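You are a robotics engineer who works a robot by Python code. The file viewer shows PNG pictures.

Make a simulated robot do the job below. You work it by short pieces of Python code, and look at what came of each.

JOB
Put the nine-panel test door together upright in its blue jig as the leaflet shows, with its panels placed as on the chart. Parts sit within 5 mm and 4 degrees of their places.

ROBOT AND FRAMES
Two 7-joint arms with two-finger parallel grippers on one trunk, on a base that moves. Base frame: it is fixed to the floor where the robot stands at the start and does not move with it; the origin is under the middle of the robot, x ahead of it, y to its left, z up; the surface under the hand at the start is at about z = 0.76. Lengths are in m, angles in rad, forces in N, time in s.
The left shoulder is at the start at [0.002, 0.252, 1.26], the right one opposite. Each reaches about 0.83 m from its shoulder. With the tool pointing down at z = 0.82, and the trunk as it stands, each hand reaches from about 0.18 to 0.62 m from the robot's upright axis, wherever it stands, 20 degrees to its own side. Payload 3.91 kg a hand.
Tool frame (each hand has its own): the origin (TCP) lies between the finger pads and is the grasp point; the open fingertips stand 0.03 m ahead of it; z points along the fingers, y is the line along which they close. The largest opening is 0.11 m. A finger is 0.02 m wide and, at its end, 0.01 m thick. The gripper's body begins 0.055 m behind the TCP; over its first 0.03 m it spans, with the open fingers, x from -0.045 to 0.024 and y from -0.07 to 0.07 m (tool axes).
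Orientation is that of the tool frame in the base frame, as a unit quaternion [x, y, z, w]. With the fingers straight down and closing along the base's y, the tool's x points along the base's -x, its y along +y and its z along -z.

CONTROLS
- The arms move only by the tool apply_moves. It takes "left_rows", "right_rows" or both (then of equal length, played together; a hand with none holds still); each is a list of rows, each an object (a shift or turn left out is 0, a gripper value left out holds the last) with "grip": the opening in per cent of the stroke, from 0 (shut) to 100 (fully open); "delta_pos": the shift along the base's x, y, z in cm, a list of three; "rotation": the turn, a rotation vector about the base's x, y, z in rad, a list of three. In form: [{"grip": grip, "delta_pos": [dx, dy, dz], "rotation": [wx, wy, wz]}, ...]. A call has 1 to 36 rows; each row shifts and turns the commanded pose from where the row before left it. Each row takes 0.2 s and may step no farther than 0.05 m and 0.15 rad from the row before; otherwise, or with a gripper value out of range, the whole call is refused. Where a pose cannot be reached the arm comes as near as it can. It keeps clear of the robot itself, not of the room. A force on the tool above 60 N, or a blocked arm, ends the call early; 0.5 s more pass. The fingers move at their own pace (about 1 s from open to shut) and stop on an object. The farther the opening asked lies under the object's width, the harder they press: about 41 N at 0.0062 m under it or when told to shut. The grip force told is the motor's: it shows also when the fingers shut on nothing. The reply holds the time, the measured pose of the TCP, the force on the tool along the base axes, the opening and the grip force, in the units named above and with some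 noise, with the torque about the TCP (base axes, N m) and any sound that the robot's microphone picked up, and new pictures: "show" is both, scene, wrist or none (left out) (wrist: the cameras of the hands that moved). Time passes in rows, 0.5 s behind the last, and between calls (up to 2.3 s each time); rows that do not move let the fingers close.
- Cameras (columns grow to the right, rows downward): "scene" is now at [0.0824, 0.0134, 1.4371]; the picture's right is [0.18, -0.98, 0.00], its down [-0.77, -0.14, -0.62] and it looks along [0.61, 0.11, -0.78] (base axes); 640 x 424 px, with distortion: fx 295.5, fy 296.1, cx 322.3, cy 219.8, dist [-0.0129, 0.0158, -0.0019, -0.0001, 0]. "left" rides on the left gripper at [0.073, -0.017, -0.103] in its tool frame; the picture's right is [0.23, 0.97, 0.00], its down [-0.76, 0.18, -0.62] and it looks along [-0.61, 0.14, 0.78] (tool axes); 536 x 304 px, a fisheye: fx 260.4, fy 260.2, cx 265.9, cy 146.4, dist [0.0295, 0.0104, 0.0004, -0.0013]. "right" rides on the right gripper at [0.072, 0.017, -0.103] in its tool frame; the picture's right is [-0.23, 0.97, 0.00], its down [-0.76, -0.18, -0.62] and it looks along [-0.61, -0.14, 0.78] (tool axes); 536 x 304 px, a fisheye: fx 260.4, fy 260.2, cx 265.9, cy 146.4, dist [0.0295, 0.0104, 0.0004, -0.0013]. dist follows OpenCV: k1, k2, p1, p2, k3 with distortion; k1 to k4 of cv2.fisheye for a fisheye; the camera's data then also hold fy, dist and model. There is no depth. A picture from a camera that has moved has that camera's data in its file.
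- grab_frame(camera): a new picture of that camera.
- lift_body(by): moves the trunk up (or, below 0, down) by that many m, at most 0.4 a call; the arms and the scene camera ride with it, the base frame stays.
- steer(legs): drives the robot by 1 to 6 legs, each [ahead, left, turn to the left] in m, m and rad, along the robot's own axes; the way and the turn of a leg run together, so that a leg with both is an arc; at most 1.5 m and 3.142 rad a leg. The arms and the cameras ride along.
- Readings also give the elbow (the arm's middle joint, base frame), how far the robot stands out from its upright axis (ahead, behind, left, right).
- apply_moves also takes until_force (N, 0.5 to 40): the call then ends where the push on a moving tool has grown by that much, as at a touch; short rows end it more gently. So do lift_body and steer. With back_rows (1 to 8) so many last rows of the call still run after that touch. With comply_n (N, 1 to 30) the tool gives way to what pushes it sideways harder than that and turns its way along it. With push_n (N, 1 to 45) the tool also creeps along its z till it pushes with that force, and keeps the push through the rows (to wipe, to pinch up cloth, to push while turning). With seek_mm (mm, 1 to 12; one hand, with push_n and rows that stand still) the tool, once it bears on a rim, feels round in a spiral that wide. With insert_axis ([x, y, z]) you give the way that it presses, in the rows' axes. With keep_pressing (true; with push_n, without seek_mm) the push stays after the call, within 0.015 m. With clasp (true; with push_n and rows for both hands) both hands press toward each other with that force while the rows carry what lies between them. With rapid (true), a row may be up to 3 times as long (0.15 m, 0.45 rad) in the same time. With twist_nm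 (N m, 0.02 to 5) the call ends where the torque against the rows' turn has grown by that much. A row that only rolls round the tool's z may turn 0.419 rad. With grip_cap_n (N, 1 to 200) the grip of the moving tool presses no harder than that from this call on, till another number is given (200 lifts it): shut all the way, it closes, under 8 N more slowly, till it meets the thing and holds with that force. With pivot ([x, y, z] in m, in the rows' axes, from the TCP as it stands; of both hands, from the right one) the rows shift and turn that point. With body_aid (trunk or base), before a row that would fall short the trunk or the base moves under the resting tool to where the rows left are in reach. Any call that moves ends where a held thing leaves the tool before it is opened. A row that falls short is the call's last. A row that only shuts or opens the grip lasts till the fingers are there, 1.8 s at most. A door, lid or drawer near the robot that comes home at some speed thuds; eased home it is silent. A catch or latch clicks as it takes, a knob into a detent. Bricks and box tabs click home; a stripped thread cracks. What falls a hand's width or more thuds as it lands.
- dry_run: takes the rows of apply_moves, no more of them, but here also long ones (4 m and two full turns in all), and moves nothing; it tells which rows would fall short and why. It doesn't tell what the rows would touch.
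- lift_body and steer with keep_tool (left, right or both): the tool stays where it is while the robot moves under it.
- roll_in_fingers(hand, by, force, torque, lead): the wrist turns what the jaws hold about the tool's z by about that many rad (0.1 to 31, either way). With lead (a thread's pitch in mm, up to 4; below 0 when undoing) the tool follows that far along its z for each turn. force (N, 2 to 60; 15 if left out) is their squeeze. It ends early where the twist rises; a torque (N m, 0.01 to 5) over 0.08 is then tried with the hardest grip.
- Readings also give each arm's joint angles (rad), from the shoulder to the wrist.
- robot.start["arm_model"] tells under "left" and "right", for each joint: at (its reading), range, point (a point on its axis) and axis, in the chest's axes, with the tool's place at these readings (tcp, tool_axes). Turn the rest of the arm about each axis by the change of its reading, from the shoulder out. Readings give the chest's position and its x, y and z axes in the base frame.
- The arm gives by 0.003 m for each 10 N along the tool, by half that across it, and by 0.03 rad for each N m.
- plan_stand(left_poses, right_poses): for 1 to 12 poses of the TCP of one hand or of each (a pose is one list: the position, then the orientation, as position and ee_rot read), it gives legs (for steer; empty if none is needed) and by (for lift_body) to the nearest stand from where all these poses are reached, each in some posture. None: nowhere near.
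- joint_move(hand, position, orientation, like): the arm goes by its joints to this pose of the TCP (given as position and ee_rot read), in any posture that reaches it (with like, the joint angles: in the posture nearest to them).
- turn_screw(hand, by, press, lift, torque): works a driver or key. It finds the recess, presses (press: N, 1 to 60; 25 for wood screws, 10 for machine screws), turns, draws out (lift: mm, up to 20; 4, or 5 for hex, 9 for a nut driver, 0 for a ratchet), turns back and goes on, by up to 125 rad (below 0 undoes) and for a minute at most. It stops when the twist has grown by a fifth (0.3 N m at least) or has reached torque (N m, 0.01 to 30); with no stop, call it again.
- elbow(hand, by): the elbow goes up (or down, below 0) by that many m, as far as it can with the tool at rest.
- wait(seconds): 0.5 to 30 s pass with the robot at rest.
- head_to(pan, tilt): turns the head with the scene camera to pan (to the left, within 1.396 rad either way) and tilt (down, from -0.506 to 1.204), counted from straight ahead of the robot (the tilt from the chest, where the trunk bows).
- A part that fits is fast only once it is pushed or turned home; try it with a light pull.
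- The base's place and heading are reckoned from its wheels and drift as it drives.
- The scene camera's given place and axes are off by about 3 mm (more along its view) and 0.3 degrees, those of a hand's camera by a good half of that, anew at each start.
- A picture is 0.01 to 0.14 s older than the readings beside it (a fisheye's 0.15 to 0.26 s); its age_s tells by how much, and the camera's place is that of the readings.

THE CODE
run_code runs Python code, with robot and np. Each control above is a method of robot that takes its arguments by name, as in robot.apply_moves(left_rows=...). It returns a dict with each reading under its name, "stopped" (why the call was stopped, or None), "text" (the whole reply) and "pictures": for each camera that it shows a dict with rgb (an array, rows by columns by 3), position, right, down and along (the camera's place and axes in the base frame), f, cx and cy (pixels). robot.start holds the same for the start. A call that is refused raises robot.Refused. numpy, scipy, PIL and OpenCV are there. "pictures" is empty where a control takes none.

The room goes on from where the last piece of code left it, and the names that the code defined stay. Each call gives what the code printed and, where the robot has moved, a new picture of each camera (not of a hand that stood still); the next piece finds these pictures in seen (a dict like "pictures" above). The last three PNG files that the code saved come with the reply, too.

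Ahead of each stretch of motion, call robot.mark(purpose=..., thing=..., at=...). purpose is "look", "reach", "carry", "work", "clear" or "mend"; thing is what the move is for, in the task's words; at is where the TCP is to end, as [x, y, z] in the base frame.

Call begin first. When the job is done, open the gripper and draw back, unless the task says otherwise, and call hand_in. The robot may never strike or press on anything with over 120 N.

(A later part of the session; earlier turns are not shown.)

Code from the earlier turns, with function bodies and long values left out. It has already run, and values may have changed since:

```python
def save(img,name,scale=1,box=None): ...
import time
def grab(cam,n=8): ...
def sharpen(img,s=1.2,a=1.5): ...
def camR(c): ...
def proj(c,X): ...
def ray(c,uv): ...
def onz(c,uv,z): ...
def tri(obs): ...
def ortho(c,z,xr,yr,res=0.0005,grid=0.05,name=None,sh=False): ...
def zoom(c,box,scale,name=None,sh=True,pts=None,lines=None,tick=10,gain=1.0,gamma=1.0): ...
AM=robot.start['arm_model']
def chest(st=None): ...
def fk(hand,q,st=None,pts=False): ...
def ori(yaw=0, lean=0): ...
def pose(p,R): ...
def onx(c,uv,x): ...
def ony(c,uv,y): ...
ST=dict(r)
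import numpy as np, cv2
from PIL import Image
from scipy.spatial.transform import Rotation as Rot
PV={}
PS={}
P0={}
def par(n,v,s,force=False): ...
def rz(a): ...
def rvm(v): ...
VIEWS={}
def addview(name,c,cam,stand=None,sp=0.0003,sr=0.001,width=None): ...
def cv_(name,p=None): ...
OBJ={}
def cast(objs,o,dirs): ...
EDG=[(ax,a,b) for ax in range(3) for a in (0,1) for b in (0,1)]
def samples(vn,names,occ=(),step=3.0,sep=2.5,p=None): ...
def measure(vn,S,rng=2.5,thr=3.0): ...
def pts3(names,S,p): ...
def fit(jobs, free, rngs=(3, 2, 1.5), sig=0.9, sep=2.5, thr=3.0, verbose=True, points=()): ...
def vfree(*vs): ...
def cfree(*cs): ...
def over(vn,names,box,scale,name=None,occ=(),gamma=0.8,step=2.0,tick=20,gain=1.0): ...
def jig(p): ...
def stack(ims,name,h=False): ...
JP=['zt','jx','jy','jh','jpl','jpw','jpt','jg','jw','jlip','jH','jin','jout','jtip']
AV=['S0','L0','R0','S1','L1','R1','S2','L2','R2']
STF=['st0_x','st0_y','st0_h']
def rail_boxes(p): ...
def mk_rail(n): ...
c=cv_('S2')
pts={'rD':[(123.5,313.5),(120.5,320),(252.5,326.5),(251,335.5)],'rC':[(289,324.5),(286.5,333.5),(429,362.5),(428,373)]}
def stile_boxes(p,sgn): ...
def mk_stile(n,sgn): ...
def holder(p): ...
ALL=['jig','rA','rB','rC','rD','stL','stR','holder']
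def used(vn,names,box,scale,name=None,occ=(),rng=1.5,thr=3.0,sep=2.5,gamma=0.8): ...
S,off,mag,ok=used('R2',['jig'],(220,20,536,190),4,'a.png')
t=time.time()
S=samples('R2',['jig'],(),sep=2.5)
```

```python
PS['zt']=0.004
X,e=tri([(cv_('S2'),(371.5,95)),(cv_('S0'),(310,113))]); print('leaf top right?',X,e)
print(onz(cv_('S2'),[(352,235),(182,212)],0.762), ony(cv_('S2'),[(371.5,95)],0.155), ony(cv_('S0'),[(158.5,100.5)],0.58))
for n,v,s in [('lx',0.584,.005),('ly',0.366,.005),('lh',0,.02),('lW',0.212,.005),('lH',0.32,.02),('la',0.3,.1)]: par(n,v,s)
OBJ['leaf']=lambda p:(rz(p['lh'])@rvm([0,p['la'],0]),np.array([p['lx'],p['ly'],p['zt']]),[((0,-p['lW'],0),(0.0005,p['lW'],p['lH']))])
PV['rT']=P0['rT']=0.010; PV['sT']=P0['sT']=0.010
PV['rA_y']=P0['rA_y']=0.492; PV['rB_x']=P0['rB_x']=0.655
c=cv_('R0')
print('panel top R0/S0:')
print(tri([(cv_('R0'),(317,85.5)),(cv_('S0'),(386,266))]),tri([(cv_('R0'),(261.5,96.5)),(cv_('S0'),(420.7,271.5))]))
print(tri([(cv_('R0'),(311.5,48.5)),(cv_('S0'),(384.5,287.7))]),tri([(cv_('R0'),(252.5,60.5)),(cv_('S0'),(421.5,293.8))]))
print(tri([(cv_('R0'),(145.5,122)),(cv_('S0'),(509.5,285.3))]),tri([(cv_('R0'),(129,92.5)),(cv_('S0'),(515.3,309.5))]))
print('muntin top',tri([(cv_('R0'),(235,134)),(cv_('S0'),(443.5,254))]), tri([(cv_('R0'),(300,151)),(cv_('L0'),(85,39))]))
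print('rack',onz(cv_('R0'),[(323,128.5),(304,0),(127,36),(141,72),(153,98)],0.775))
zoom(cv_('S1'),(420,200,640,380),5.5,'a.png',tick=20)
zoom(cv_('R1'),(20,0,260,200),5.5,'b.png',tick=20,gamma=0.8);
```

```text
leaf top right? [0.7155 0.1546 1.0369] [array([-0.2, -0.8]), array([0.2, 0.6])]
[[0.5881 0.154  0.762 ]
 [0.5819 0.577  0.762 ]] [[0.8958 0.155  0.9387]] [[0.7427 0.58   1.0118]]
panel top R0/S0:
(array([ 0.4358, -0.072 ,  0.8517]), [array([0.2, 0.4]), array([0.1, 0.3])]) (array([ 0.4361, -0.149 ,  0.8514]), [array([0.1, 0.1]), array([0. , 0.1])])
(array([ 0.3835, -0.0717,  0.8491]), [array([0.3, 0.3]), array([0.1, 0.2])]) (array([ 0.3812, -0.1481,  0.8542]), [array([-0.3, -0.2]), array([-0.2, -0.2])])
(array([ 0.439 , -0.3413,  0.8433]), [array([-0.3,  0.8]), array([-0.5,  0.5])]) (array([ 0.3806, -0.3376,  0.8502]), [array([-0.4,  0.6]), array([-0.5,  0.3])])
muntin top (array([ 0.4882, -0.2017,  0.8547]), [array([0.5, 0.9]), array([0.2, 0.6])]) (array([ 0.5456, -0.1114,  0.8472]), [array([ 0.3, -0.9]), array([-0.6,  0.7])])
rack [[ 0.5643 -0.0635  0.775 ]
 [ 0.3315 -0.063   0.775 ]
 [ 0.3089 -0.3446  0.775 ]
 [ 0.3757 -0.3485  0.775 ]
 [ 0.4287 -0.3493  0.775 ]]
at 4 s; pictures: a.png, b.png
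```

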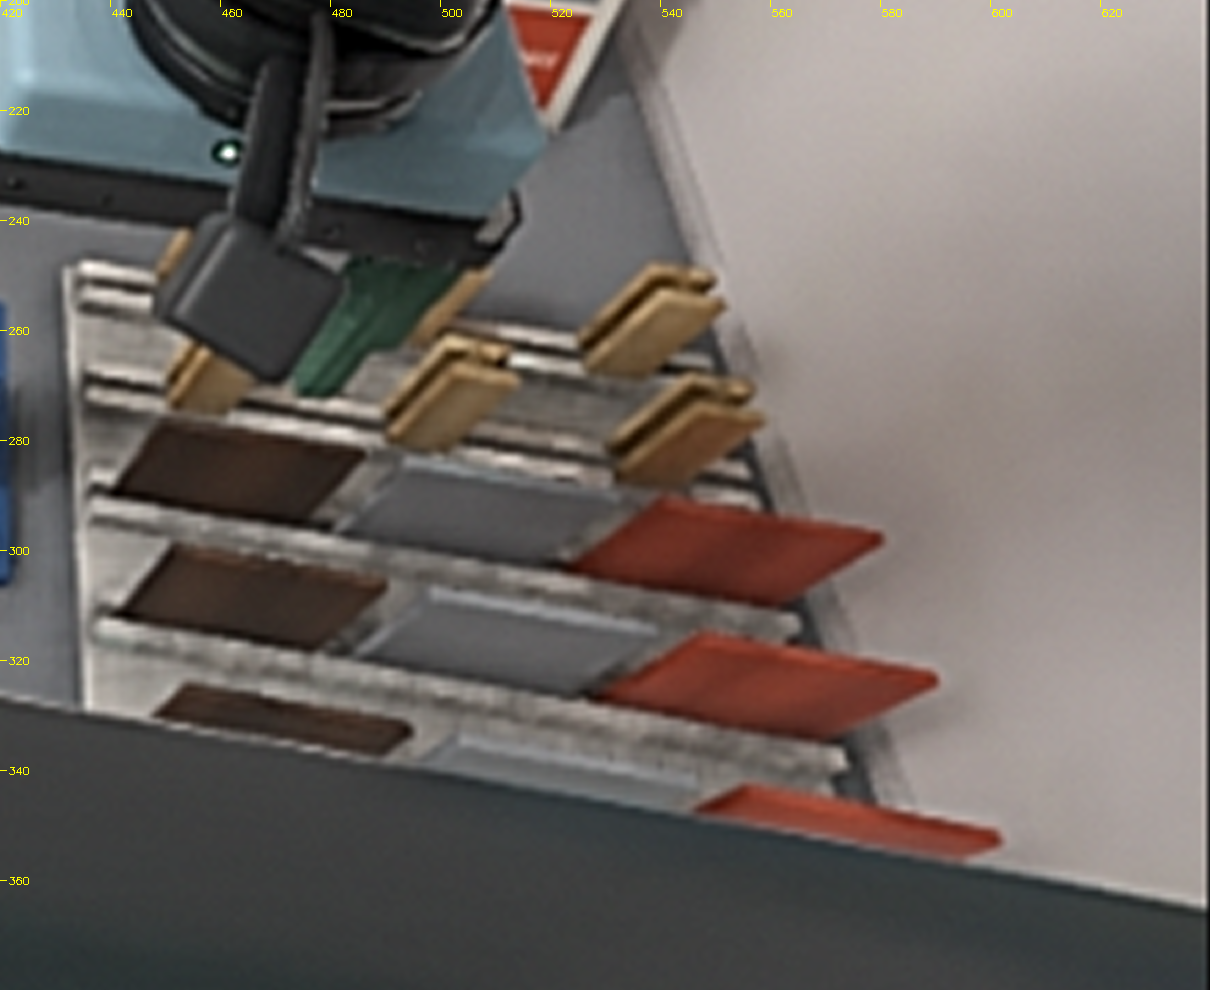

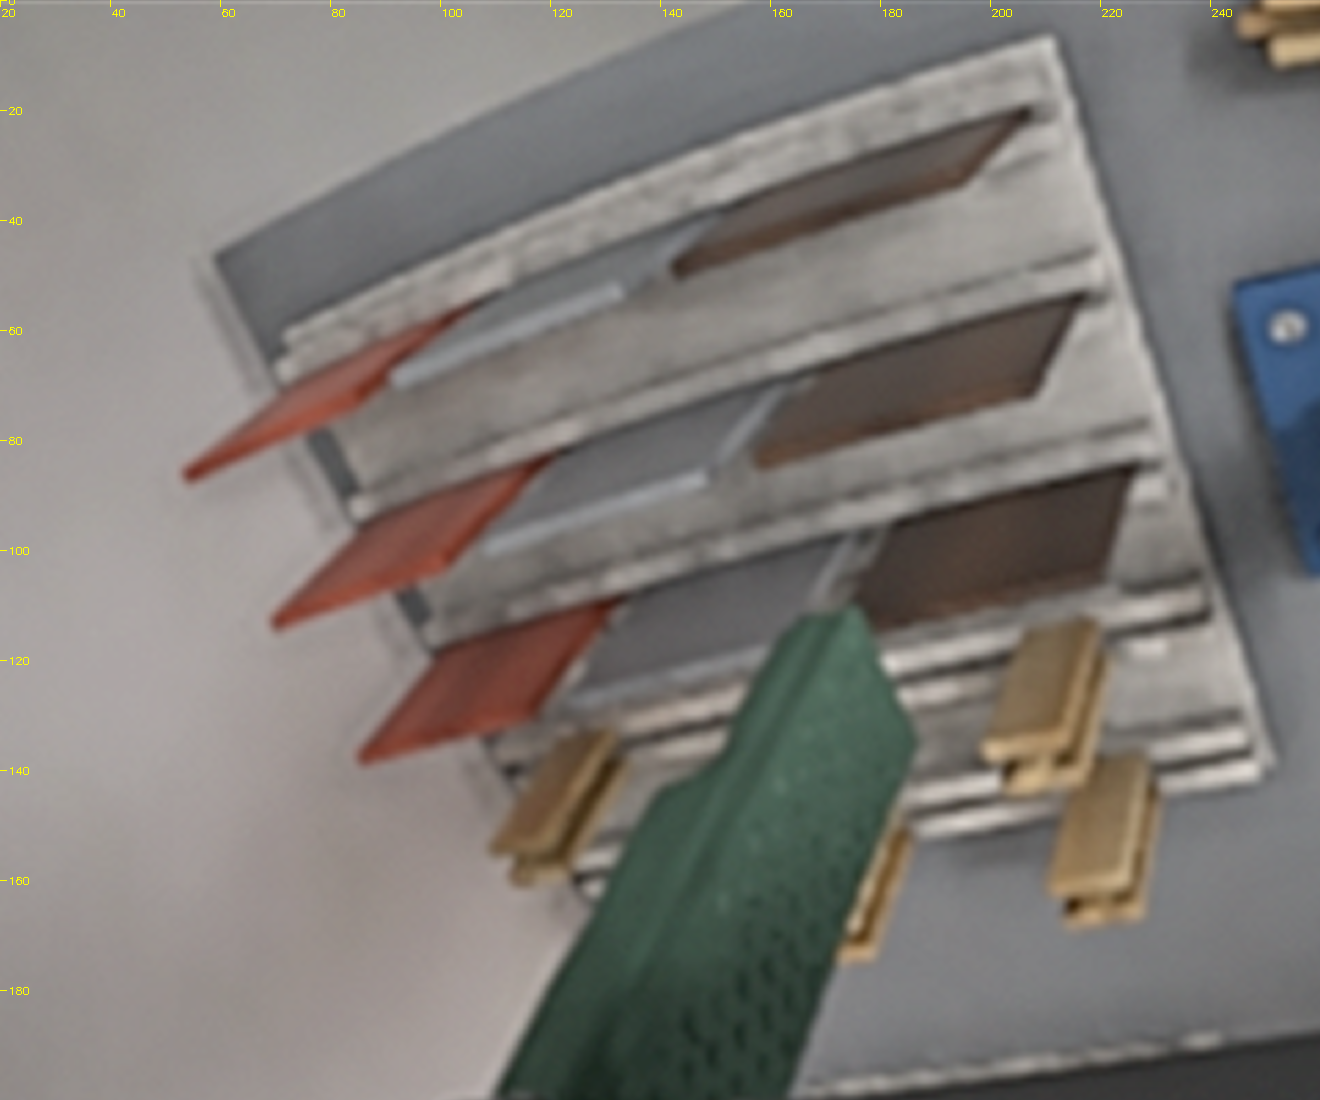

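```python
PV['la']=P0['la']=0.44; PV['lH']=P0['lH']=0.305
for n,v,s in [('kx',0.435,.004),('ky',-0.206,.004),('kh',-0.009,.01),('kp',0.0565,.002),('kz',0.006,.002),('pW',0.0385,.002),('pH',0.082,.004),('pT',0.003,.0007),
              ('mW',0.0125,.002),('mT',0.010,.001),('mg',0.0037,.001),('mgd',0.008,.002),('mtl',0.009,.002),('mtt',0.003,.001),('mH',0.082,.004),('mtw',0.0045,.002)]: par(n,v,s)
def panel_boxes(p): return [((-p['pT'],-p['pW'],0),(p['pT'],p['pW'],p['pH']))]
def muntin_boxes(p):
    W=p['mW'];T=p['mT'];g=p['mg'];d=p['mgd'];tl=p['mtl'];H=p['mH'];tt=p['mtt'];tw=p['mtw']
    return [((-T,-W,tl),(-g,W,H-tl)),((g,-W,tl),(T,W,H-tl)),((-g,-W+d,tl),(g,W-d,H-tl)),((-tt,-tw,0),(tt,tw,tl)),((-tt,-tw,H-tl),(tt,tw,H))]
def mk_rackpart(n,i,j):
    par(n+'_dx',0,.0004);par(n+'_dy',0,.002);par(n+'_b',0,.012)
    def f(p):
        Z=rz(p['kh']); t=np.array([p['kx'],p['ky'],p['zt']+p['kz']])+Z@np.array([(i-2)*p['kp']+p[n+'_dx'],(1-j)*p['kq']+p[n+'_dy'],0])
        return Z@rvm([0,p[n+'_b'],0]),t,(panel_boxes(p) if i<3 else muntin_boxes(p))
    OBJ[n]=f
par('kq',0.096,.002)
RK=[]
for i in range(5):
    for j in range(3):
        n=('p' if i<3 else 'm')+f'{i}{j}'; mk_rackpart(n,i,j); RK.append(n)
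for n,v,s in [('kg',0.0037,.001),('kw',0.010,.002),('kH',0.009,.003),('kL',0.143,.003)]: par(n,v,s)
def rack(p):
    bs=[]
    for i in range(5):
        x=(i-2)*p['kp']
        for a,b in ((-p['kw'],-p['kg']),(p['kg'],p['kw'])): bs.append(((x+a,-p['kL'],p['kz']),(x+b,p['kL'],p['kz']+p['kH'])))
    return rz(p['kh']),np.array([p['kx'],p['ky'],p['zt']]),bs
OBJ['rack']=rack
VIEWS['S0']['masks']=[[(0,0),(235,0),(290,0),(318,120),(318,172),(232,165),(226,100),(160,100),(0,200)],[(392,262),(400,208),(440,170),(480,100),(640,0),(640,190),(522,240),(500,255),(478,275),(445,260),(410,240),(402,263)],[(0,250),(640,360),(640,424),(0,424)]]
VIEWS['S1']['masks']=[[(0,0),(235,0),(290,0),(318,120),(318,172),(232,165),(226,100),(160,100),(0,200)],[(392,262),(400,208),(440,170),(480,100),(640,0),(640,190),(522,240),(500,255),(478,275),(445,260),(410,240),(402,263)],[(0,250),(640,360),(640,424),(0,424)]]
VIEWS['S2']['masks']=[[(392,320),(393,290),(405,262),(420,240),(478,222),(482,170),(520,145),(640,130),(640,260),(570,262),(556,300),(516,330),(515,358),(490,376),(463,354),(470,318),(455,312),(418,303),(405,320)],[(0,0),(270,0),(305,150),(305,205),(215,198),(190,135),(130,152),(0,200)]]
stack([over('R0',RK+['rack'],(100,0,340,190),4),over('S1',RK+['rack'],(420,230,640,360),4.3)],'a.png');
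```

```text
at 4 s; pictures: a.png
```

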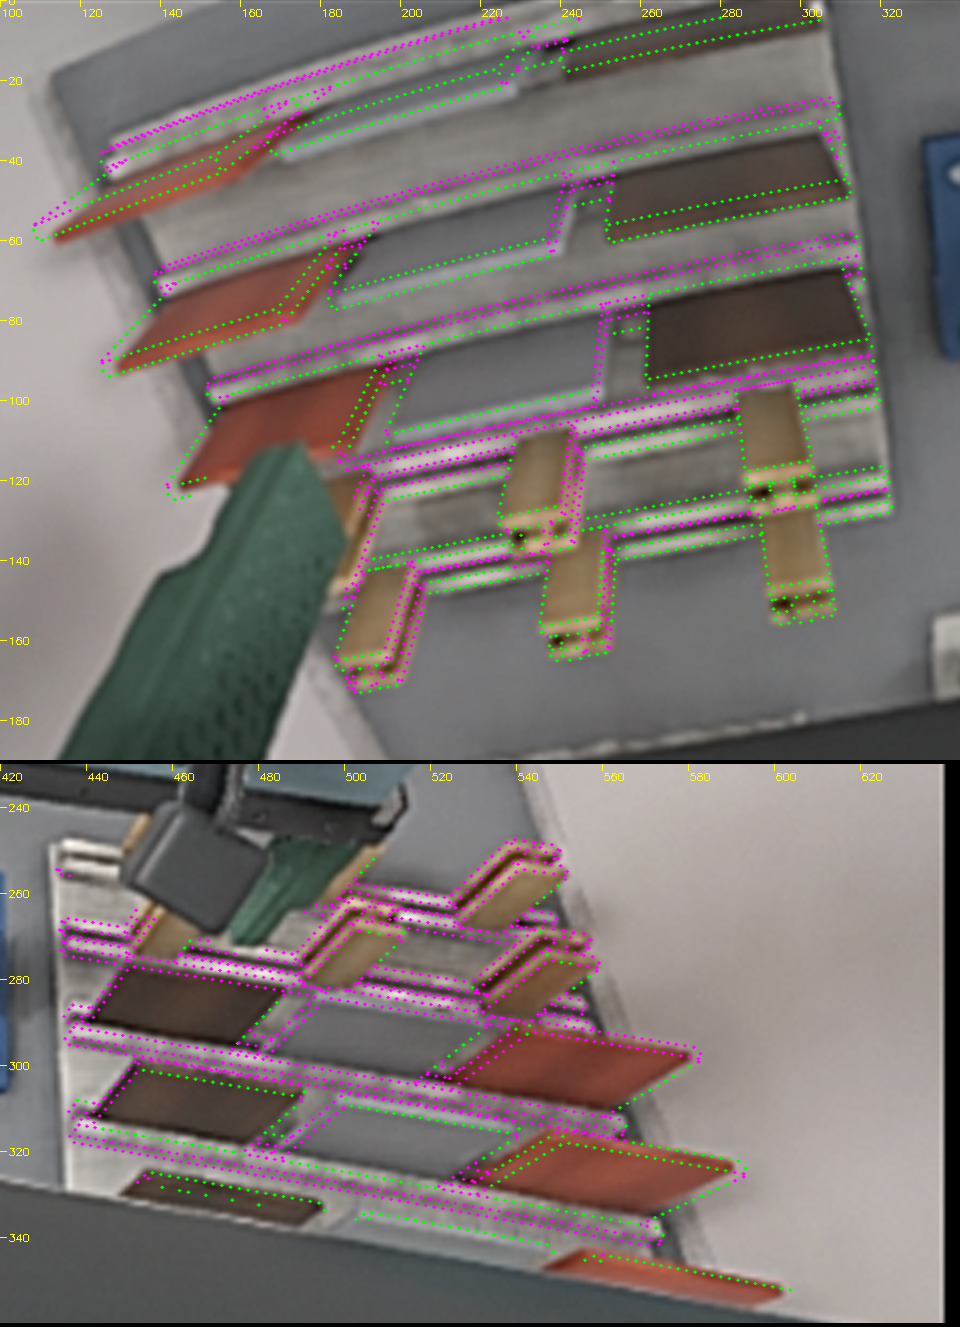

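```python
PV['pH']=P0['pH']=0.078; PV['kp']=P0['kp']=0.056; PV['kq']=P0['kq']=0.095; PV['ky']=P0['ky']=-0.205;PV['kx']=P0['kx']=0.436; PV['mH']=P0['mH']=0.080
RP=['rL','rT','rH','rg','rgd','rtl','rtt']; RPOS=[f'r{a}_{k}' for a in 'ABCD' for k in 'xyh']
SP=['sW','sT','sg','sgd','sL']; SPOS=[f'st{a}_{k}' for a in 'LR' for k in 'xyhab']
HP=['hx','hy','hh','hpw','hpl','hsx','hsy','hsH','hd']; LP=['lx','ly','lh','lW','lH','la']
KP=['kx','ky','kh','kp','kq','pW','pH','pT','mW','mT','mg','mgd','mtl','mH','kg','kw','kH','kL']; KPOS=[n+k for n in RK for k in ('_dy','_b')]
t=time.time()
fit([(v,RK+['rack'],('jig',)) for v in ['S0','R0','L0','S1','R1','R2']],['kx','ky','kh','kp','kq','pW','pH','mH'],rngs=(3,2),sep=2.0)
fit([(v,['rA','rB','rC','rD','stL','stR','holder','leaf'],('jig',)) for v in AV],RPOS+SPOS+LP+HP+['rL','rH','sL'],rngs=(3,2),sep=2.0)
ALL=['jig','rA','rB','rC','rD','stL','stR','holder','leaf','rack']+RK
fit([(v,ALL,()) for v in AV],JP+RP+RPOS+SP+SPOS+HP+LP+KP+KPOS+cfree('scene','left','right')+vfree(*AV)+STF,rngs=(2,1.5),sep=2.2)
print(time.time()-t)
for v in AV: print(v,np.round([PV[k]*1000 for k in vfree(v)],1))
```

```text
S0:256/0.27 R0:901/0.40 L0:174/0.82 S1:353/0.25 R1:560/0.31 R2:732/0.42
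kx=437.1(0.1); ky=-206.4(0.1); kh=-8.0(0.5); kp=55.0(0.0); kq=94.9(0.1); pW=38.6(0.2); pH=74.3(0.2); mH=81.8(0.3)
S0:276/0.37 L0:343/0.37 R0:59/0.58 S1:249/0.32 L1:589/0.66 R1:181/0.39 S2:940/0.26 L2:636/0.48 R2:227/0.27
rA_x=556.7(0.2); rA_y=494.2(0.6); rA_h=6.4(1.6); rB_x=657.9(1.8); rB_y=658.1(0.4); rB_h=-1511.7(5.1); rC_x=330.3(0.1); rC_y=120.9(0.5); rC_h=-82.8(0.9); rD_x=315.6(0.2); rD_y=422.6(1.1); rD_h=76.2(1.9); stL_x=672.5(1.0); stL_y=82.1(0.5); stL_h=12.7(14.3); stL_a=4.1(2.6); stL_b=4.2(4.6); stR_x=671.3(0.8); stR_y=-8.1(0.7); stR_h=-14.6(10.9); stR_a=2.4(3.0); stR_b=7.3(3.5); lx=585.7(0.1); ly=363.0(0.3); lh=-4.8(1.2); lW=208.6(0.3); lH=301.7(0.5); la=412.6(8.4); hx=670.7(0.4); hy=37.3(0.3); hh=-7.3(5.3); hpw=28.5(0.5); hpl=84.2(0.5); hsx=16.6(0.4); hsy=23.9(0.3); hsH=62.9(0.6); hd=44.5(0.3); rL=121.6(0.4); rH=28.0(0.3); sL=311.3(0.4)
S0:785/0.12 L0:639/0.20 R0:1165/0.14 S1:850/0.13 L1:666/0.14 R1:1108/0.15 S2:1527/0.17 L2:755/0.14 R2:1320/0.17
zt=764.9(1.8); jx=445.6(1.1); jy=167.8(1.0); jh=-7.8(1.9); jpl=199.6(0.6); jpw=49.9(0.2); jpt=2.7(0.5); jg=10.6(0.1); jw=17.7(0.1); jlip=13.3(0.2); jH=110.0(0.5); jin=158.7(0.5); jout=169.4(0.5); jtip=140.6(0.5); rL=122.6(0.6); rT=10.0(0.1); rH=26.4(0.5); rg=4.0(0.1); rgd=8.8(1.0); rtl=7.7(0.8); rtt=2.9(0.5); rA_x=556.3(1.4); rA_y=492.8(1.7); rA_h=-6.7(2.3); rB_x=654.9(8.0); rB_y=658.4(2.1); rB_h=-1520.1(9.5); rC_x=330.5(1.1); rC_y=121.3(1.1); rC_h=-82.0(2.1); rD_x=315.3(1.3); rD_y=421.9(1.8); rD_h=77.7(2.7); sW=17.4(0.1); sT=10.4(0.2); sg=3.4(0.2); sgd=9.2(1.5); sL=309.5(1.1); stL_x=672.7(1.7); stL_y=82.1(1.3); stL_h=12.9(11.8); stL_a=3.7(3.1); stL_b=6.1(4.8); stR_x=672.6(1.6); stR_y=-8.5(1.4); stR_h=10.3(10.4); stR_a=1.6(3.5); stR_b=4.0(4.1); hx=671.4(1.5); hy=37.2(1.2); hh=-8.3(6.8); hpw=27.0(1.0); hpl=83.8(0.7); hsx=17.3(0.6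); hsy=23.5(0.4); hsH=62.7(0.9); hd=44.5(0.4); lx=585.9(1.3); ly=364.3(1.3); lh=-8.5(2.2); lW=209.7(0.7); lH=299.9(1.0); la=489.6(13.7); kx=436.4(1.3); ky=-205.6(1.4); kh=-8.7(2.0); kp=55.0(0.2); kq=94.5(0.7); pW=38.7(0.2); pH=75.1(0.8); pT=2.5(0.1); mW=12.3(0.2); mT=10.1(0.1); mg=3.5(0.2); mgd=8.3(1.2); mtl=8.0(0.5); mH=80.9(0.9); kg=3.2(0.1); kw=11.3(0.1); kH=9.2(0.6); kL=142.4(0.5); p00_dy=-0.0(0.8); p00_b=3.6(3.0); p01_dy=0.8(0.8); p01_b=3.5(3.0); p02_dy=-0.1(0.9); p02_b=6.0(3.4); p10_dy=-0.3(0.7); p10_b=1.0(3.6); p11_dy=0.2(0.6); p11_b=1.8(3.3); p12_dy=0.2(0.8); p12_b=2.1(3.7); p20_dy=-0.3(0.7); p20_b=-1.1(5.4); p21_dy=-0.3(0.8); p21_b=-2.1(4.5); p22_dy=-0.3(0.8); p22_b=-2.7(5.2); m30_dy=-0.3(0.7); m30_b=0.3(4.7); m31_dy=-0.1(0.7); m31_b=-1.3(5.6); m32_dy=-0.0(0.8); m32_b=4.7(5.8); m40_dy=0.3(0.8); m40_b=-3.2(5.4); m41_dy=0.2(0.7); m41_b=-3.1(6.3); m42_dy=0.1(0.8); m42_b=-2.8(6.3); scene_t0=0.8(1.3); scene_t1=0.7(1.4); scene_t2=0.6(1.8); scene_r0=1.6(1.9); scene_r1=1.8(1.9); scene_r2=-0.1(1.9); left_t0=0.3(1.1); left_t1=0.1(1.2); left_t2=-0.4(1.5); left_r0=2.1(1.8); left_r1=-0.1(1.7); left_r2=1.3(1.8); right_t0=1.3(1.1); right_t1=-0.5(1.2); right_t2=1.9(1.5); right_r0=-2.3(1.7); right_r1=-2.1(1.7); right_r2=-3.7(1.7); st0_x=-0.1(0.6); st0_y=-0.4(0.9); st0_h=1.6(1.3)
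98.20647668838501
S0 [ 0.3 -0.   0.1  0.1  1.2  0.2]
L0 [ 0.3  0.1  0.2 -1.   0.2 -0.7]
R0 [-0.1 -0.  -0.4 -0.9  0.   0.1]
S1 [-0.  -0.1  0.1 -0.  -0.4 -0.1]
L1 [-0.4 -0.2 -1.2 -1.  -0.6  1.4]
R1 [-0.6  0.6  0.  -2.1 -1.6 -0.4]
S2 [-0.2  0.1 -0.2  0.2 -0.5 -0.1]
L2 [ 0.2  0.1  1.   2.9  0.4 -0.1]
R2 [ 0.9 -0.6  0.5  2.   0.6 -1.4]
at 4 s; pictures: none, as the robot has not moved
```

```python
from scipy.spatial.transform import Slerp
from scipy.interpolate import PchipInterpolator
def cur(h): return np.array(ST[h+'_position'],float),Rot.from_quat(ST[h+'_ee_rot'])
def gp(w): return float(np.clip(w/0.11*100,0,100))
def path(p0,R0_,wps,v=0.04,w=0.125,n=None,rad=0.03,g0=None,ease=True):
    """wps: list of (pos,Rot,grip or None); corners rounded; returns list of (pos,Rot,grip) per row"""
    P=[np.array(p0,float)]+[np.array(a[0],float) for a in wps]; Rs=[R0_]+[a[1] for a in wps]
    G=[g0]+[a[2] if len(a)>2 else None for a in wps]
    for i in range(1,len(G)):
        if G[i] is None: G[i]=G[i-1]
    T=[0]
    for i in range(1,len(P)): T.append(T[-1]+max(np.linalg.norm(P[i]-P[i-1])/v,(Rs[i]*Rs[i-1].inv()).magnitude()/w,0.05))
    T=np.array(T); P=np.array(P); sl=Slerp(T,Rot.concatenate(Rs))
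    lin=lambda t:np.stack([np.interp(t,T,P[:,k]) for k in range(3)],-1)
    def at(t):
        p=lin(t)
        for i in range(1,len(T)-1):
            r_=rad[i-1] if hasattr(rad,'__len__') else rad
            da=min(0.5,r_/max(np.linalg.norm(P[i]-P[i-1]),1e-9))*(T[i]-T[i-1]); db=min(0.5,r_/max(np.linalg.norm(P[i+1]-P[i]),1e-9))*(T[i+1]-T[i])
            if r_>0 and T[i]-da<t<T[i]+db:
                s=(t-T[i]+da)/(da+db); return (1-s)**2*lin(T[i]-da)+2*s*(1-s)*P[i]+s*s*lin(T[i]+db)
        return p
    if n is None: n=int(np.ceil(T[-1]+(2 if ease else 0)))
    n=max(n,1)
    wt=np.ones(n)
    if ease and n>=3:
        wt[0]=wt[-1]=0.35
        if n>=6: wt[1]=wt[-2]=0.75
    ts=np.cumsum(wt)/wt.sum()*T[-1]; ts[-1]=T[-1]
    return [(at(t),sl(min(t,T[-1])),None if G[-1] is None else float(np.interp(t,T,[g if g is not None else G[-1] for g in G]))) for t in ts]
def torows(p0,R0_,tr):
    rows=[];p=np.array(p0);R=R0_
    for q,Q,g in tr:
        r={'delta_pos':[float(a) for a in (q-p)*100],'rotation':[float(a) for a in (Q*R.inv()).as_rotvec()]}
        if g is not None: r['grip']=float(g)
        rows.append(r);p=q;R=Q
    return rows
def ik_step(h,q,p,R,it=30):
    q=np.array(q,float); lim=np.array(AM[h]['range'])
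    for k in range(it):
        t,Rt,P,A=fk(h,q,pts=True)
        U,_,Vt=np.linalg.svd(Rt); Rt=U@Vt
        e=np.r_[p-t,0.3*(R*Rot.from_matrix(Rt).inv()).as_rotvec()]
        if np.linalg.norm(e)<1e-5: break
        J=np.vstack([np.cross(A,t-P).T,0.3*A.T]); act=np.ones(7)
        for _ in range(3):
            Ja=J*act; dq=Ja.T@np.linalg.solve(Ja@Ja.T+1e-5*np.eye(6),e)
            bad=((q+dq<lim[:,0])|(q+dq>lim[:,1]))&(act>0)
            if not bad.any(): break
            act[bad]=0
        q=np.clip(q+dq*min(1,0.2/np.abs(dq).max()),lim[:,0],lim[:,1])
    return q,np.linalg.norm(e)
def sim(h,tr,q=None,show=3):
    q=np.array(ST[h+'_joint angles'] if q is None else q); out=[]
    for i,(p,R,g) in enumerate(tr):
        q,e=ik_step(h,q,p,R); P=fk(h,q,pts=True)[2]; out.append((q,P,e))
        if show and (i%show==show-1 or i==len(tr)-1): print(i,'tcp',np.round(p,3),'q',np.round(q,2),'elb',np.round(P[3],3),'err %.4f'%e)
    return out
p0,Q0=cur('left')
tr=path(p0,Q0,[([0.34,0.33,0.93],ori(80),60),([0.3153,0.422,0.86],ori(90+4.4),40)],g0=100)
sim('left',tr)
r=robot.dry_run(left_rows=torows(p0,Q0,tr)); print({k:v for k,v in r.items() if k!='pictures'})
c=cv_('S2'); print(proj(c,[[0.25,-0.4,0],[0.2,-0.4,0],[0.84,-0.39,0.9]]))
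zoom(c,(400,0,640,424),2.5,'a.png',tick=20,gamma=1.0);
```

```text
2 tcp [0.458 0.312 0.993] q [ 1.8   0.69 -1.22  1.95 -1.65  1.84 -1.67] elb [0.328 0.58  1.106] err 0.0000
5 tcp [0.422 0.317 0.974] q [ 1.74  0.75 -1.22  2.1  -1.66  1.82 -1.25] elb [0.313 0.597 1.093] err 0.0000
8 tcp [0.386 0.323 0.955] q [ 1.68  0.81 -1.22  2.23 -1.69  1.79 -0.83] elb [0.297 0.611 1.081] err 0.0000
11 tcp [0.347 0.333 0.931] q [ 1.6   0.88 -1.24  2.37 -1.75  1.76 -0.42] elb [0.275 0.628 1.068] err 0.0000
14 tcp [0.324 0.39  0.884] q [ 1.44  1.11 -1.26  2.44 -1.88  1.62 -0.3 ] elb [0.207 0.676 1.068] err 0.0000
16 tcp [0.315 0.422 0.86 ] q [ 1.37  1.23 -1.28  2.43 -1.95  1.52 -0.32] elb [0.172 0.694 1.077] err 0.0000
{'stopped': None, 'text': 'every row is in reach', 'every row is in reach': ''}
[[483.2999 466.4252]
 [485.9958 486.2252]
 [608.1748 144.8491]]
at 4 s; pictures: scene, a.png
```

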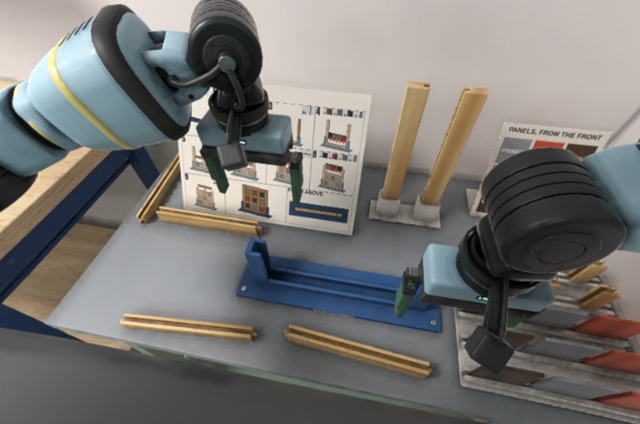

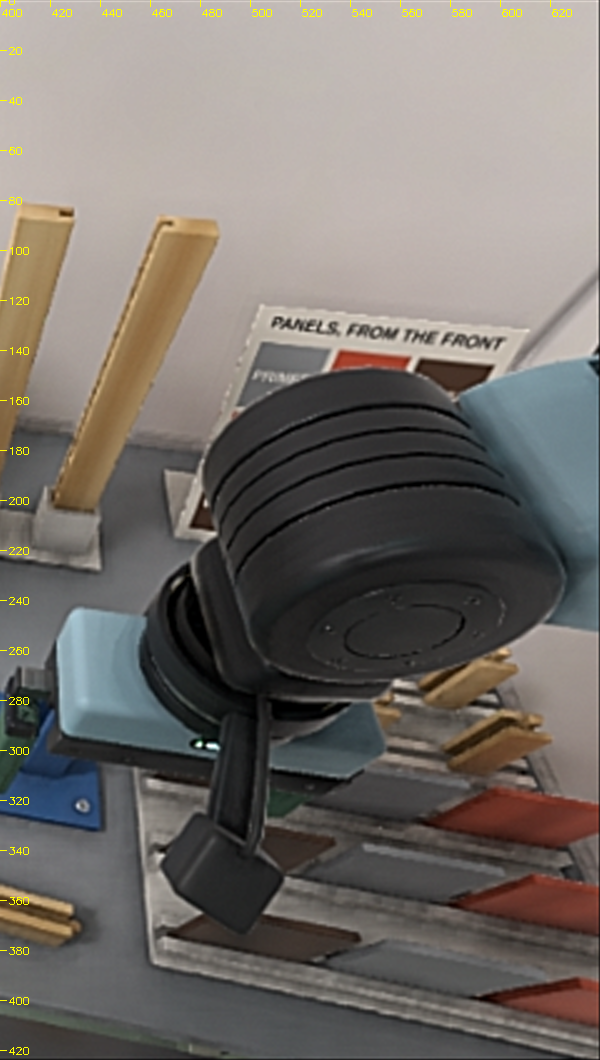

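```python
stack([zoom(cv_('S1'),(480,60,640,240),3.5,tick=20,gamma=1.3,gain=1.2),zoom(cv_('S2'),(560,80,640,180),6,tick=10,gamma=1.3,gain=1.2)],'a.png',h=True)
stack([zoom(cv_('L1'),(0,0,200,304),2.5,tick=20),zoom(cv_('R1'),(0,100,260,304),2.5,tick=20)],'b.png',h=True)
for x in (0.83,0.84,0.85,0.86,0.88): print(x,onx(cv_('S2'),[(608,144.5),(639,108.5)],x))
```

```text
0.83 [[ 0.83   -0.3809  0.9072]
 [ 0.83   -0.3753  0.9925]]
0.84 [[ 0.84   -0.3891  0.9008]
 [ 0.84   -0.3834  0.9875]]
0.85 [[ 0.85   -0.3972  0.8945]
 [ 0.85   -0.3915  0.9824]]
0.86 [[ 0.86   -0.4054  0.8881]
 [ 0.86   -0.3996  0.9774]]
0.88 [[ 0.88   -0.4218  0.8754]
 [ 0.88   -0.4158  0.9673]]
at 4 s; pictures: a.png, b.png
```

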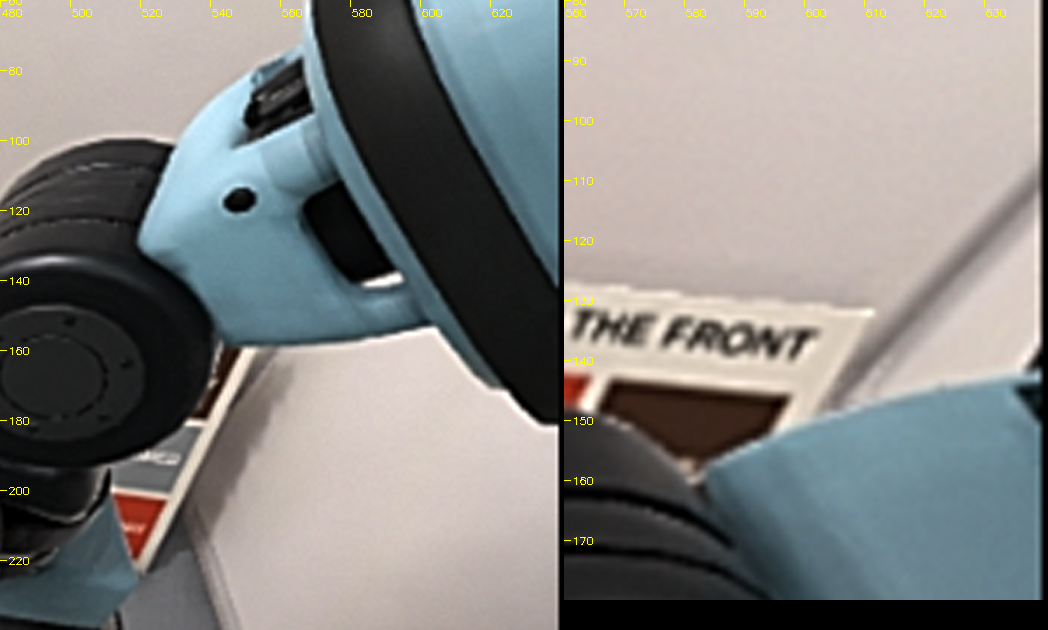

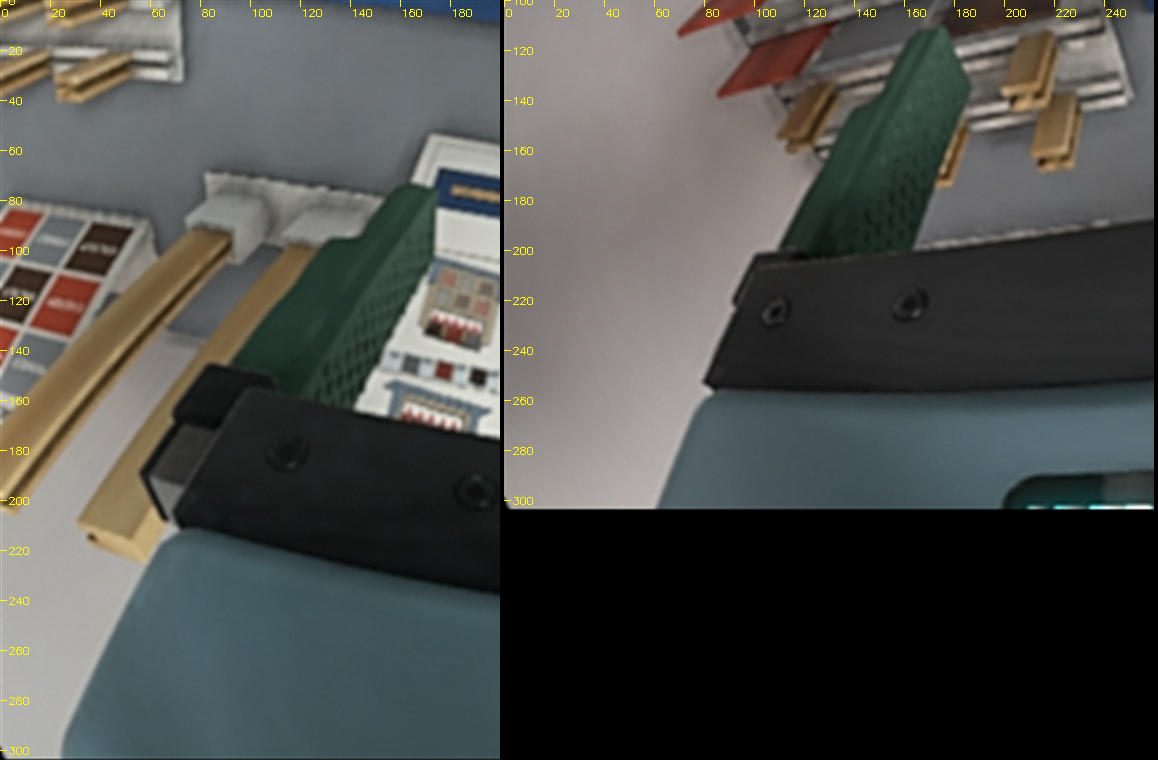

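```python
def boxpts(lo,hi,s=0.012):
    ax=[np.linspace(lo[k],hi[k],max(2,int(np.ceil((hi[k]-lo[k])/s))+1)) for k in range(3)]
    G=np.stack(np.meshgrid(*ax,indexing='ij'),-1).reshape(-1,3)
    m=((G==np.array(lo))|(G==np.array(hi))).any(1); return G[m]
CAMT={'left':(np.array([0.073,-0.017,-0.103]),np.array([[0.23,0.97,0],[-0.76,0.18,-0.62],[-0.61,0.14,0.78]])),'right':(np.array([0.072,0.017,-0.103]),np.array([[-0.23,0.97,0],[-0.76,-0.18,-0.62],[-0.61,-0.14,0.78]]))}
def hand_boxes(h,w):
    I=np.eye(3);Z=np.zeros(3); out=[]
    for s in (-1,1):
        for (z0,z1,t,xw) in ((0.008,0.03,0.011,0.01),(-0.055,0.008,0.018,0.012)):
            a,b=sorted((s*w/2,s*(w/2+t))); out.append((I,Z,[((-xw,a,z0),(xw,b,z1))]))
    out.append((I,Z,[((-0.045,-0.062,-0.11),(0.024,0.062,-0.055))]))
    out.append((CAMT[h][1].T,CAMT[h][0],[((-0.017,-0.017,-0.025),(0.017,0.017,0.002))]))
    return out
def hand_lines(h,p,R,w):
    L=[];Rm=R.as_matrix()
    for Rb,tb,bs in hand_boxes(h,w):
        for lo,hi in bs:
            lo=np.array(lo);hi=np.array(hi)
            for ax,a,b in EDG:
                f0=np.zeros(3); f0[(ax+1)%3]=a; f0[(ax+2)%3]=b; f1=f0.copy(); f1[ax]=1
                L.append([p+Rm@(Rb@(lo+f*(hi-lo))+tb) for f in (f0,f1)])
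    return L
def circ(cen,ax,r,n=24):
    ax=ax/np.linalg.norm(ax); u=np.cross(ax,[0.3,0.5,0.8]);u/=np.linalg.norm(u);v=np.cross(ax,u)
    P=[cen+r*(np.cos(a)*u+np.sin(a)*v) for a in np.linspace(0,2*np.pi,n+1)]
    return [(P[i],P[i+1],(255,255,0)) for i in range(n)]
L=[]
for h in ('left','right'):
    p,R=cur(h); L+=hand_lines(h,p,R,0.11); t,Rt,P,A=fk(h,ST[h+'_joint angles'],pts=True)
    L+=circ(p-0.125*R.as_matrix()[:,2],R.as_matrix()[:,2],0.036)
    for s in (-0.03,0.03): L+=circ(P[5]+s*A[5],A[5],0.04)
    L+=circ(P[4],A[4],0.055)+circ(P[5]+0.07*(P[4]-P[5])/np.linalg.norm(P[4]-P[5]),A[4],0.05)
zoom(cv_('S2'),(0,0,640,400),2.2,'a.png',lines=L,tick=0);
print(tri([(cv_('S0'),(139,111))]+[(cv_('L0'),(444,234))]), onx(cv_('S0'),[(139,111),(143,121)],0.82))
```

```text
(array([0.8453, 0.7601, 0.8964]), [array([0. , 0.3]), array([-0. ,  0.3])]) [[0.82   0.7349 0.9154]
 [0.82   0.7399 0.8791]]
at 4 s; pictures: a.png
```

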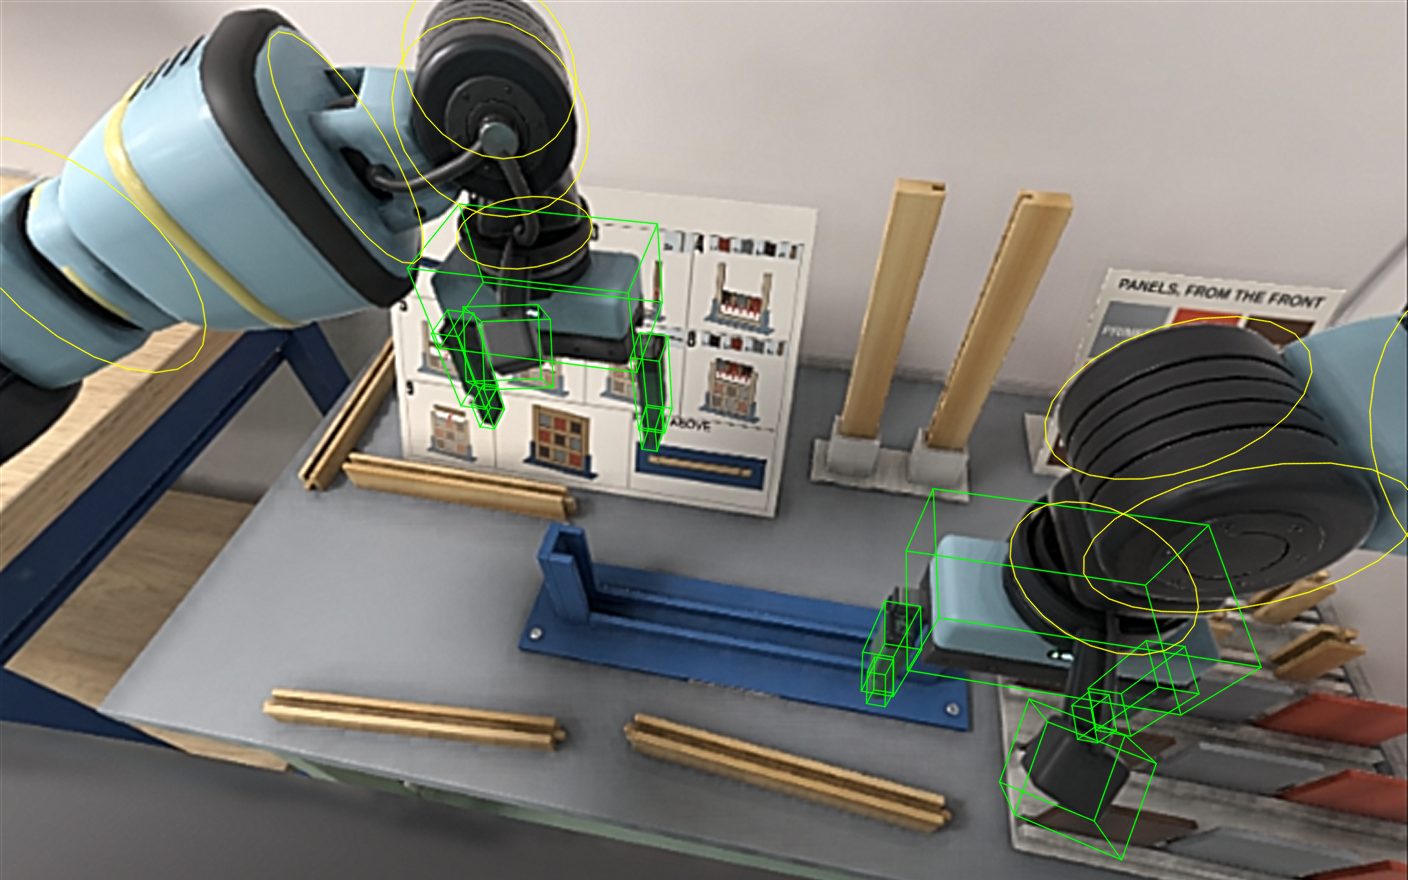

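```python
OBJ['room']=lambda p:(np.eye(3),np.zeros(3),[((0.27,-0.38,0),(0.83,0.71,0.765))])
OBJ['wallR']=lambda p:(np.eye(3),np.zeros(3),[((-1,-0.5,0),(1,-0.38,2))])
OBJ['wallB']=lambda p:(np.eye(3),np.zeros(3),[((0.835,-1,0),(1,2,2))])
OBJ['bench']=lambda p:(np.eye(3),np.zeros(3),[((-0.6,0.74,0),(0.85,1.4,0.91)),((0.2,0.82,0.9),(0.85,1.4,0.98))])
OBJ['chart']=lambda p:(rvm([0,0.45,0]),np.array([0.70,-0.225,0.765]),[((0,-0.105,0),(0.002,0.105,0.22))])
WORLD=['room','wallR','wallB','bench','chart']+ALL
def sdist(name,X):
    R,t,bs=OBJ[name](PV); Y=(X-t)@R; d=np.full(len(X),9.)
    for lo,hi in bs:
        q=np.maximum(np.array(lo)-Y,Y-np.array(hi)); d=np.minimum(d,np.linalg.norm(np.maximum(q,0),axis=1)+np.minimum(q.max(1),0))
    return d
def hand_boxes(h,w):
    I=np.eye(3);Z=np.zeros(3); out=[]
    for s in (-1,1):
        for (z0,z1,t,xw) in ((0.008,0.03,0.011,0.01),(-0.055,0.008,0.018,0.011)):
            a,b=sorted((s*w/2,s*(w/2+t))); out.append((I,Z,[((-xw,a,z0),(xw,b,z1))]))
    out.append((I,Z,[((-0.045,-0.062,-0.10),(0.024,0.062,-0.055))]))
    out.append((CAMT[h][1].T,CAMT[h][0],[((-0.014,-0.014,-0.023),(0.014,0.014,0.002))]))
    return out
def body(h,p,R,w,q):
    Rm=R.as_matrix(); out={}
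    hb=[np.vstack([boxpts(lo,hi) for lo,hi in bs])@Rb.T+tb for Rb,tb,bs in hand_boxes(h,w)]
    for n,X in (('finger',np.vstack(hb[:4])),('body',hb[4]),('cam',np.vstack([hb[5],np.linspace([0.085,0,-0.12],[0.035,0,-0.15],6)]))): out[n]=(X@Rm.T+p,np.zeros(len(X)))
    P=fk(h,q,pts=True)[2]; W=p-0.19*Rm[:,2]; E=P[3]; S=P[1]; u=(E-W)/np.linalg.norm(E-W)
    out['wrist']=(np.array([p-0.125*Rm[:,2],p-0.15*Rm[:,2],W]),np.array([0.04,0.04,0.05]))
    ds=np.array([0.04,0.07,0.1,0.13,0.16,0.19,0.22,0.26,0.309]); out['fore']=(W+ds[:,None]*u,np.array([0.05,0.065,0.07,0.07,0.065,0.06,0.06,0.065,0.075]))
    out['upper']=(E+np.linspace(0.1,0.8,6)[:,None]*(S-E),np.full(6,0.075))
    return out
HELD={'left':None,'right':None}  # (name,Rrel,prel,boxes)
def check(h,tr,q=None,skip=(),lim=0.012,w0=None,sub=2,show=4):
    out=sim(h,tr,q,show=show); worst={}
    w=ST[h+'_gripper_width'] if w0 is None else w0
    pp,RR=(cur(h) if q is None else tr[0][:2])
    for i,((p,R,g),(qq,P,e)) in enumerate(zip(tr,out)):
        if g is not None and HELD[h] is None: w=g*0.0011
        for s in range(1,sub+1):
            ps=pp+(p-pp)*s/sub; Rs=Rot.from_rotvec((R*RR.inv()).as_rotvec()*s/sub)*RR
            B=body(h,ps,Rs,w,qq)
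            if HELD[h]:
                _,Rr,pr,bs=HELD[h]; X=np.vstack([boxpts(lo,hi,0.01) for lo,hi in bs]); B['held']=((X@Rr.T+pr)@Rs.as_matrix().T+ps,np.zeros(len(X)))
            ks=list(B); X=np.vstack([B[k][0] for k in ks]); rr=np.concatenate([B[k][1] for k in ks]); ix=np.cumsum([0]+[len(B[k][1]) for k in ks])
            for n in WORLD:
                if n in skip or (HELD[h] and n==HELD[h][0]): continue
                d=sdist(n,X)-rr
                if d.min()>lim: continue
                for a,k in enumerate(ks):
                    m=d[ix[a]:ix[a+1]].min()
                    if m<lim and m<worst.get((k,n),(9,))[0]-1e-4: worst[(k,n)]=(m,i)
        pp,RR=p,R
    print(h,len(tr),'rows; near:',{f'{k[0]}-{k[1]}':f'{v[0]*1000:.0f}@{v[1]}' for k,v in worst.items()},'maxerr %.4f'%max(o[2] for o in out))
    return out
LOG=[]
def run(trs,**kw):
    global ST
    n=max(len(t) for t in trs.values()); a={}
    for h,tr in trs.items():
        p0,Q0=kw.pop(h+'0',None) or cur(h); rows=torows(p0,Q0,tr); rows+=[{'delta_pos':[0,0,0]}]*(n-len(rows)); a[h+'_rows']=rows
    r=robot.apply_moves(**a,**kw); ST={**ST,**{k:v for k,v in r.items() if k!='pictures'}}; LOG.append((a,kw,dict(ST)))
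    print('t',r['time_s'],'stopped:',r['stopped'],{k:v for k,v in r.items() if k not in robot.start and k not in('pictures',)})
    for h,tr in trs.items():
        p,R=cur(h); print(h,'p',p,'dp mm',np.round((p-tr[-1][0])*1000,1),'dr mrad',np.round((R*tr[-1][1].inv()).as_rotvec()*1000,1),'F',r[h+'_wrist_force'],'T',r[h+'_wrist_torque'],'w',r[h+'_gripper_width'],r[h+'_grip_force'],'q',r[h+'_joint angles'],'elb',r[h+'_elbow'])
    return r
QD=ori(90+np.degrees(PV['rD_h']))
p0,Q0=cur('left')
trL=path(p0,Q0,[([0.335,0.40,0.93],ori(75),50),([PV['rD_x'],PV['rD_y'],0.855],QD,gp(0.04))],g0=100,rad=0.05)
check('left',trL)
p0,Q0=cur('right')
QS=ori(0,-15)
trR=path(p0,Q0,[([0.42,0.005,1.10],ori(0,-6),80),([0.635,-0.0085,1.135],QS,gp(0.06))],g0=100,rad=0.08,n=len(trL))
check('right',trR);
```

```text
3 tcp [0.442 0.333 0.986] q [ 1.77  0.77 -1.21  2.03 -1.64  1.82 -1.56] elb [0.31  0.602 1.102] err 0.0000
7 tcp [0.39  0.366 0.958] q [ 1.67  0.94 -1.2   2.24 -1.67  1.77 -1.06] elb [0.267 0.643 1.091] err 0.0000
11 tcp [0.336 0.401 0.918] q [ 1.53  1.14 -1.22  2.42 -1.76  1.66 -0.62] elb [0.208 0.681 1.086] err 0.0000
15 tcp [0.315 0.422 0.855] q [ 1.36  1.23 -1.29  2.43 -1.96  1.51 -0.32] elb [0.172 0.694 1.076] err 0.0000
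left 16 rows; near: {} maxerr 0.0000
3 tcp [0.384 0.011 1.037] q [ 2.51  0.63 -1.87  2.19  1.85 -1.35  1.48] elb [ 0.314 -0.286  1.284] err 0.0000
7 tcp [0.454 0.003 1.1  ] q [ 2.57  0.61 -1.83  1.94  1.9  -1.45  1.27] elb [ 0.309 -0.28   1.3  ] err 0.0000
11 tcp [ 0.555 -0.003  1.122] q [ 2.52  0.5  -1.83  1.57  1.84 -1.46  1.02] elb [ 0.33  -0.249  1.295] err 0.0000
15 tcp [ 0.635 -0.008  1.135] q [ 2.46  0.37 -1.84  1.2   1.81 -1.46  0.8 ] elb [ 0.352 -0.207  1.285] err 0.0000
right 16 rows; near: {} maxerr 0.0000
at 4 s; pictures: none, as the robot has not moved
```

```python
ST_now=dict(ST)
A0=np.array([[0.9928, 0.0029, -0.1194], [-0.003, 1.0, -0.0006], [0.1194, 0.001, 0.9929]]);c0=np.array([-0.0181, 0.1394, 1.2628])
A1=np.array(ST_now['chest axes']);c1=np.array(ST_now['chest position'])
for h in ('left','right'):
    q=np.array(robot.start[h+'_joint angles']); p1,Q1=cur(h)
    for s in np.linspace(0,1,21):
        Rm=Slerp([0,1],Rot.from_matrix([A0.T,A1.T]))(s).as_matrix()
        ST={**ST_now,'chest axes':Rm.T,'chest position':c0+s*(c1-c0)}
        q,e=ik_step(h,q,p1+[0,0,0.098*(1-s)],Q1)
    ST=dict(ST_now); print(h,np.round(q,3),ST[h+'_joint angles'],fk(h,q,pts=True)[2][3],ST[h+'_elbow'])
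def swivel(h,p,R,q,steps=range(-8,9)):
    # list postures along the self-motion
    res=[]
    for sg in (-1,1):
        qq=np.array(q); n0=None
        for k in range(14):
            t,Rt,P,A=fk(h,qq,pts=True); J=np.vstack([np.cross(A,t-P).T,A.T]); n=np.linalg.svd(J)[2][-1]
            if n0 is None:
                dz=fk(h,qq+1e-3*n,pts=True)[2][3][2]-P[3][2]; n=n*np.sign(dz)*sg
            elif n@n0<0: n=-n
            n0=n; q2,e=ik_step(h,qq+0.25*n,p,R)
            if e>1e-3 or np.linalg.norm(q2-qq)<0.05: break
            qq=q2; res.append((sg*(k+1),qq,fk(h,qq,pts=True)[2][3]))
    for k,qq,E in sorted(res,key=lambda a:a[0]): print(k,np.round(qq,2),np.round(E,3))
swivel('right',*cur('right'),ST['right_joint angles'])
```

```text
left [ 2.009  0.675 -1.439  1.843 -1.538  1.701 -1.968] [1.838, 0.642, -1.216, 1.85, -1.639, 1.85, -1.965] [0.3353 0.5753 1.1568] [0.3389, 0.5687, 1.114]
right [ 2.937  0.177 -2.528  2.311  2.152 -0.587  1.336] [2.398, 0.592, -1.963, 2.314, 1.7, -1.237, 1.637] [ 0.277  -0.1552  1.403 ] [0.336, -0.2749, 1.2536]
-6 [ 1.54  0.55 -1.07  2.31  1.42 -2.01  1.63] [ 0.331 -0.264  1.031]
-5 [ 1.68  0.6  -1.22  2.31  1.47 -1.87  1.65] [ 0.337 -0.278  1.068]
-4 [ 1.82  0.63 -1.36  2.31  1.52 -1.75  1.66] [ 0.341 -0.287  1.105]
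-3 [ 1.97  0.65 -1.51  2.31  1.56 -1.62  1.66] [ 0.342 -0.291  1.142]
-2 [ 2.11  0.65 -1.67  2.31  1.61 -1.49  1.66] [ 0.342 -0.29   1.179]
-1 [ 2.26  0.63 -1.82  2.31  1.65 -1.37  1.65] [ 0.339 -0.285  1.216]
1 [ 2.53  0.53 -2.1   2.31  1.76 -1.1   1.61] [ 0.327 -0.26   1.29 ]
2 [ 2.66  0.46 -2.23  2.31  1.83 -0.97  1.58] [ 0.317 -0.24   1.324]
3 [ 2.77  0.37 -2.34  2.31  1.91 -0.83  1.52] [ 0.305 -0.214  1.356]
4 [ 2.86  0.28 -2.44  2.31  2.02 -0.7   1.45] [ 0.291 -0.186  1.382]
5 [ 2.93  0.18 -2.52  2.31  2.14 -0.59  1.34] [ 0.278 -0.157  1.402]
6 [ 2.97  0.13 -2.56  2.31  2.22 -0.54  1.28] [ 0.271 -0.142  1.41 ]
at 4 s; pictures: none, as the robot has not moved
```

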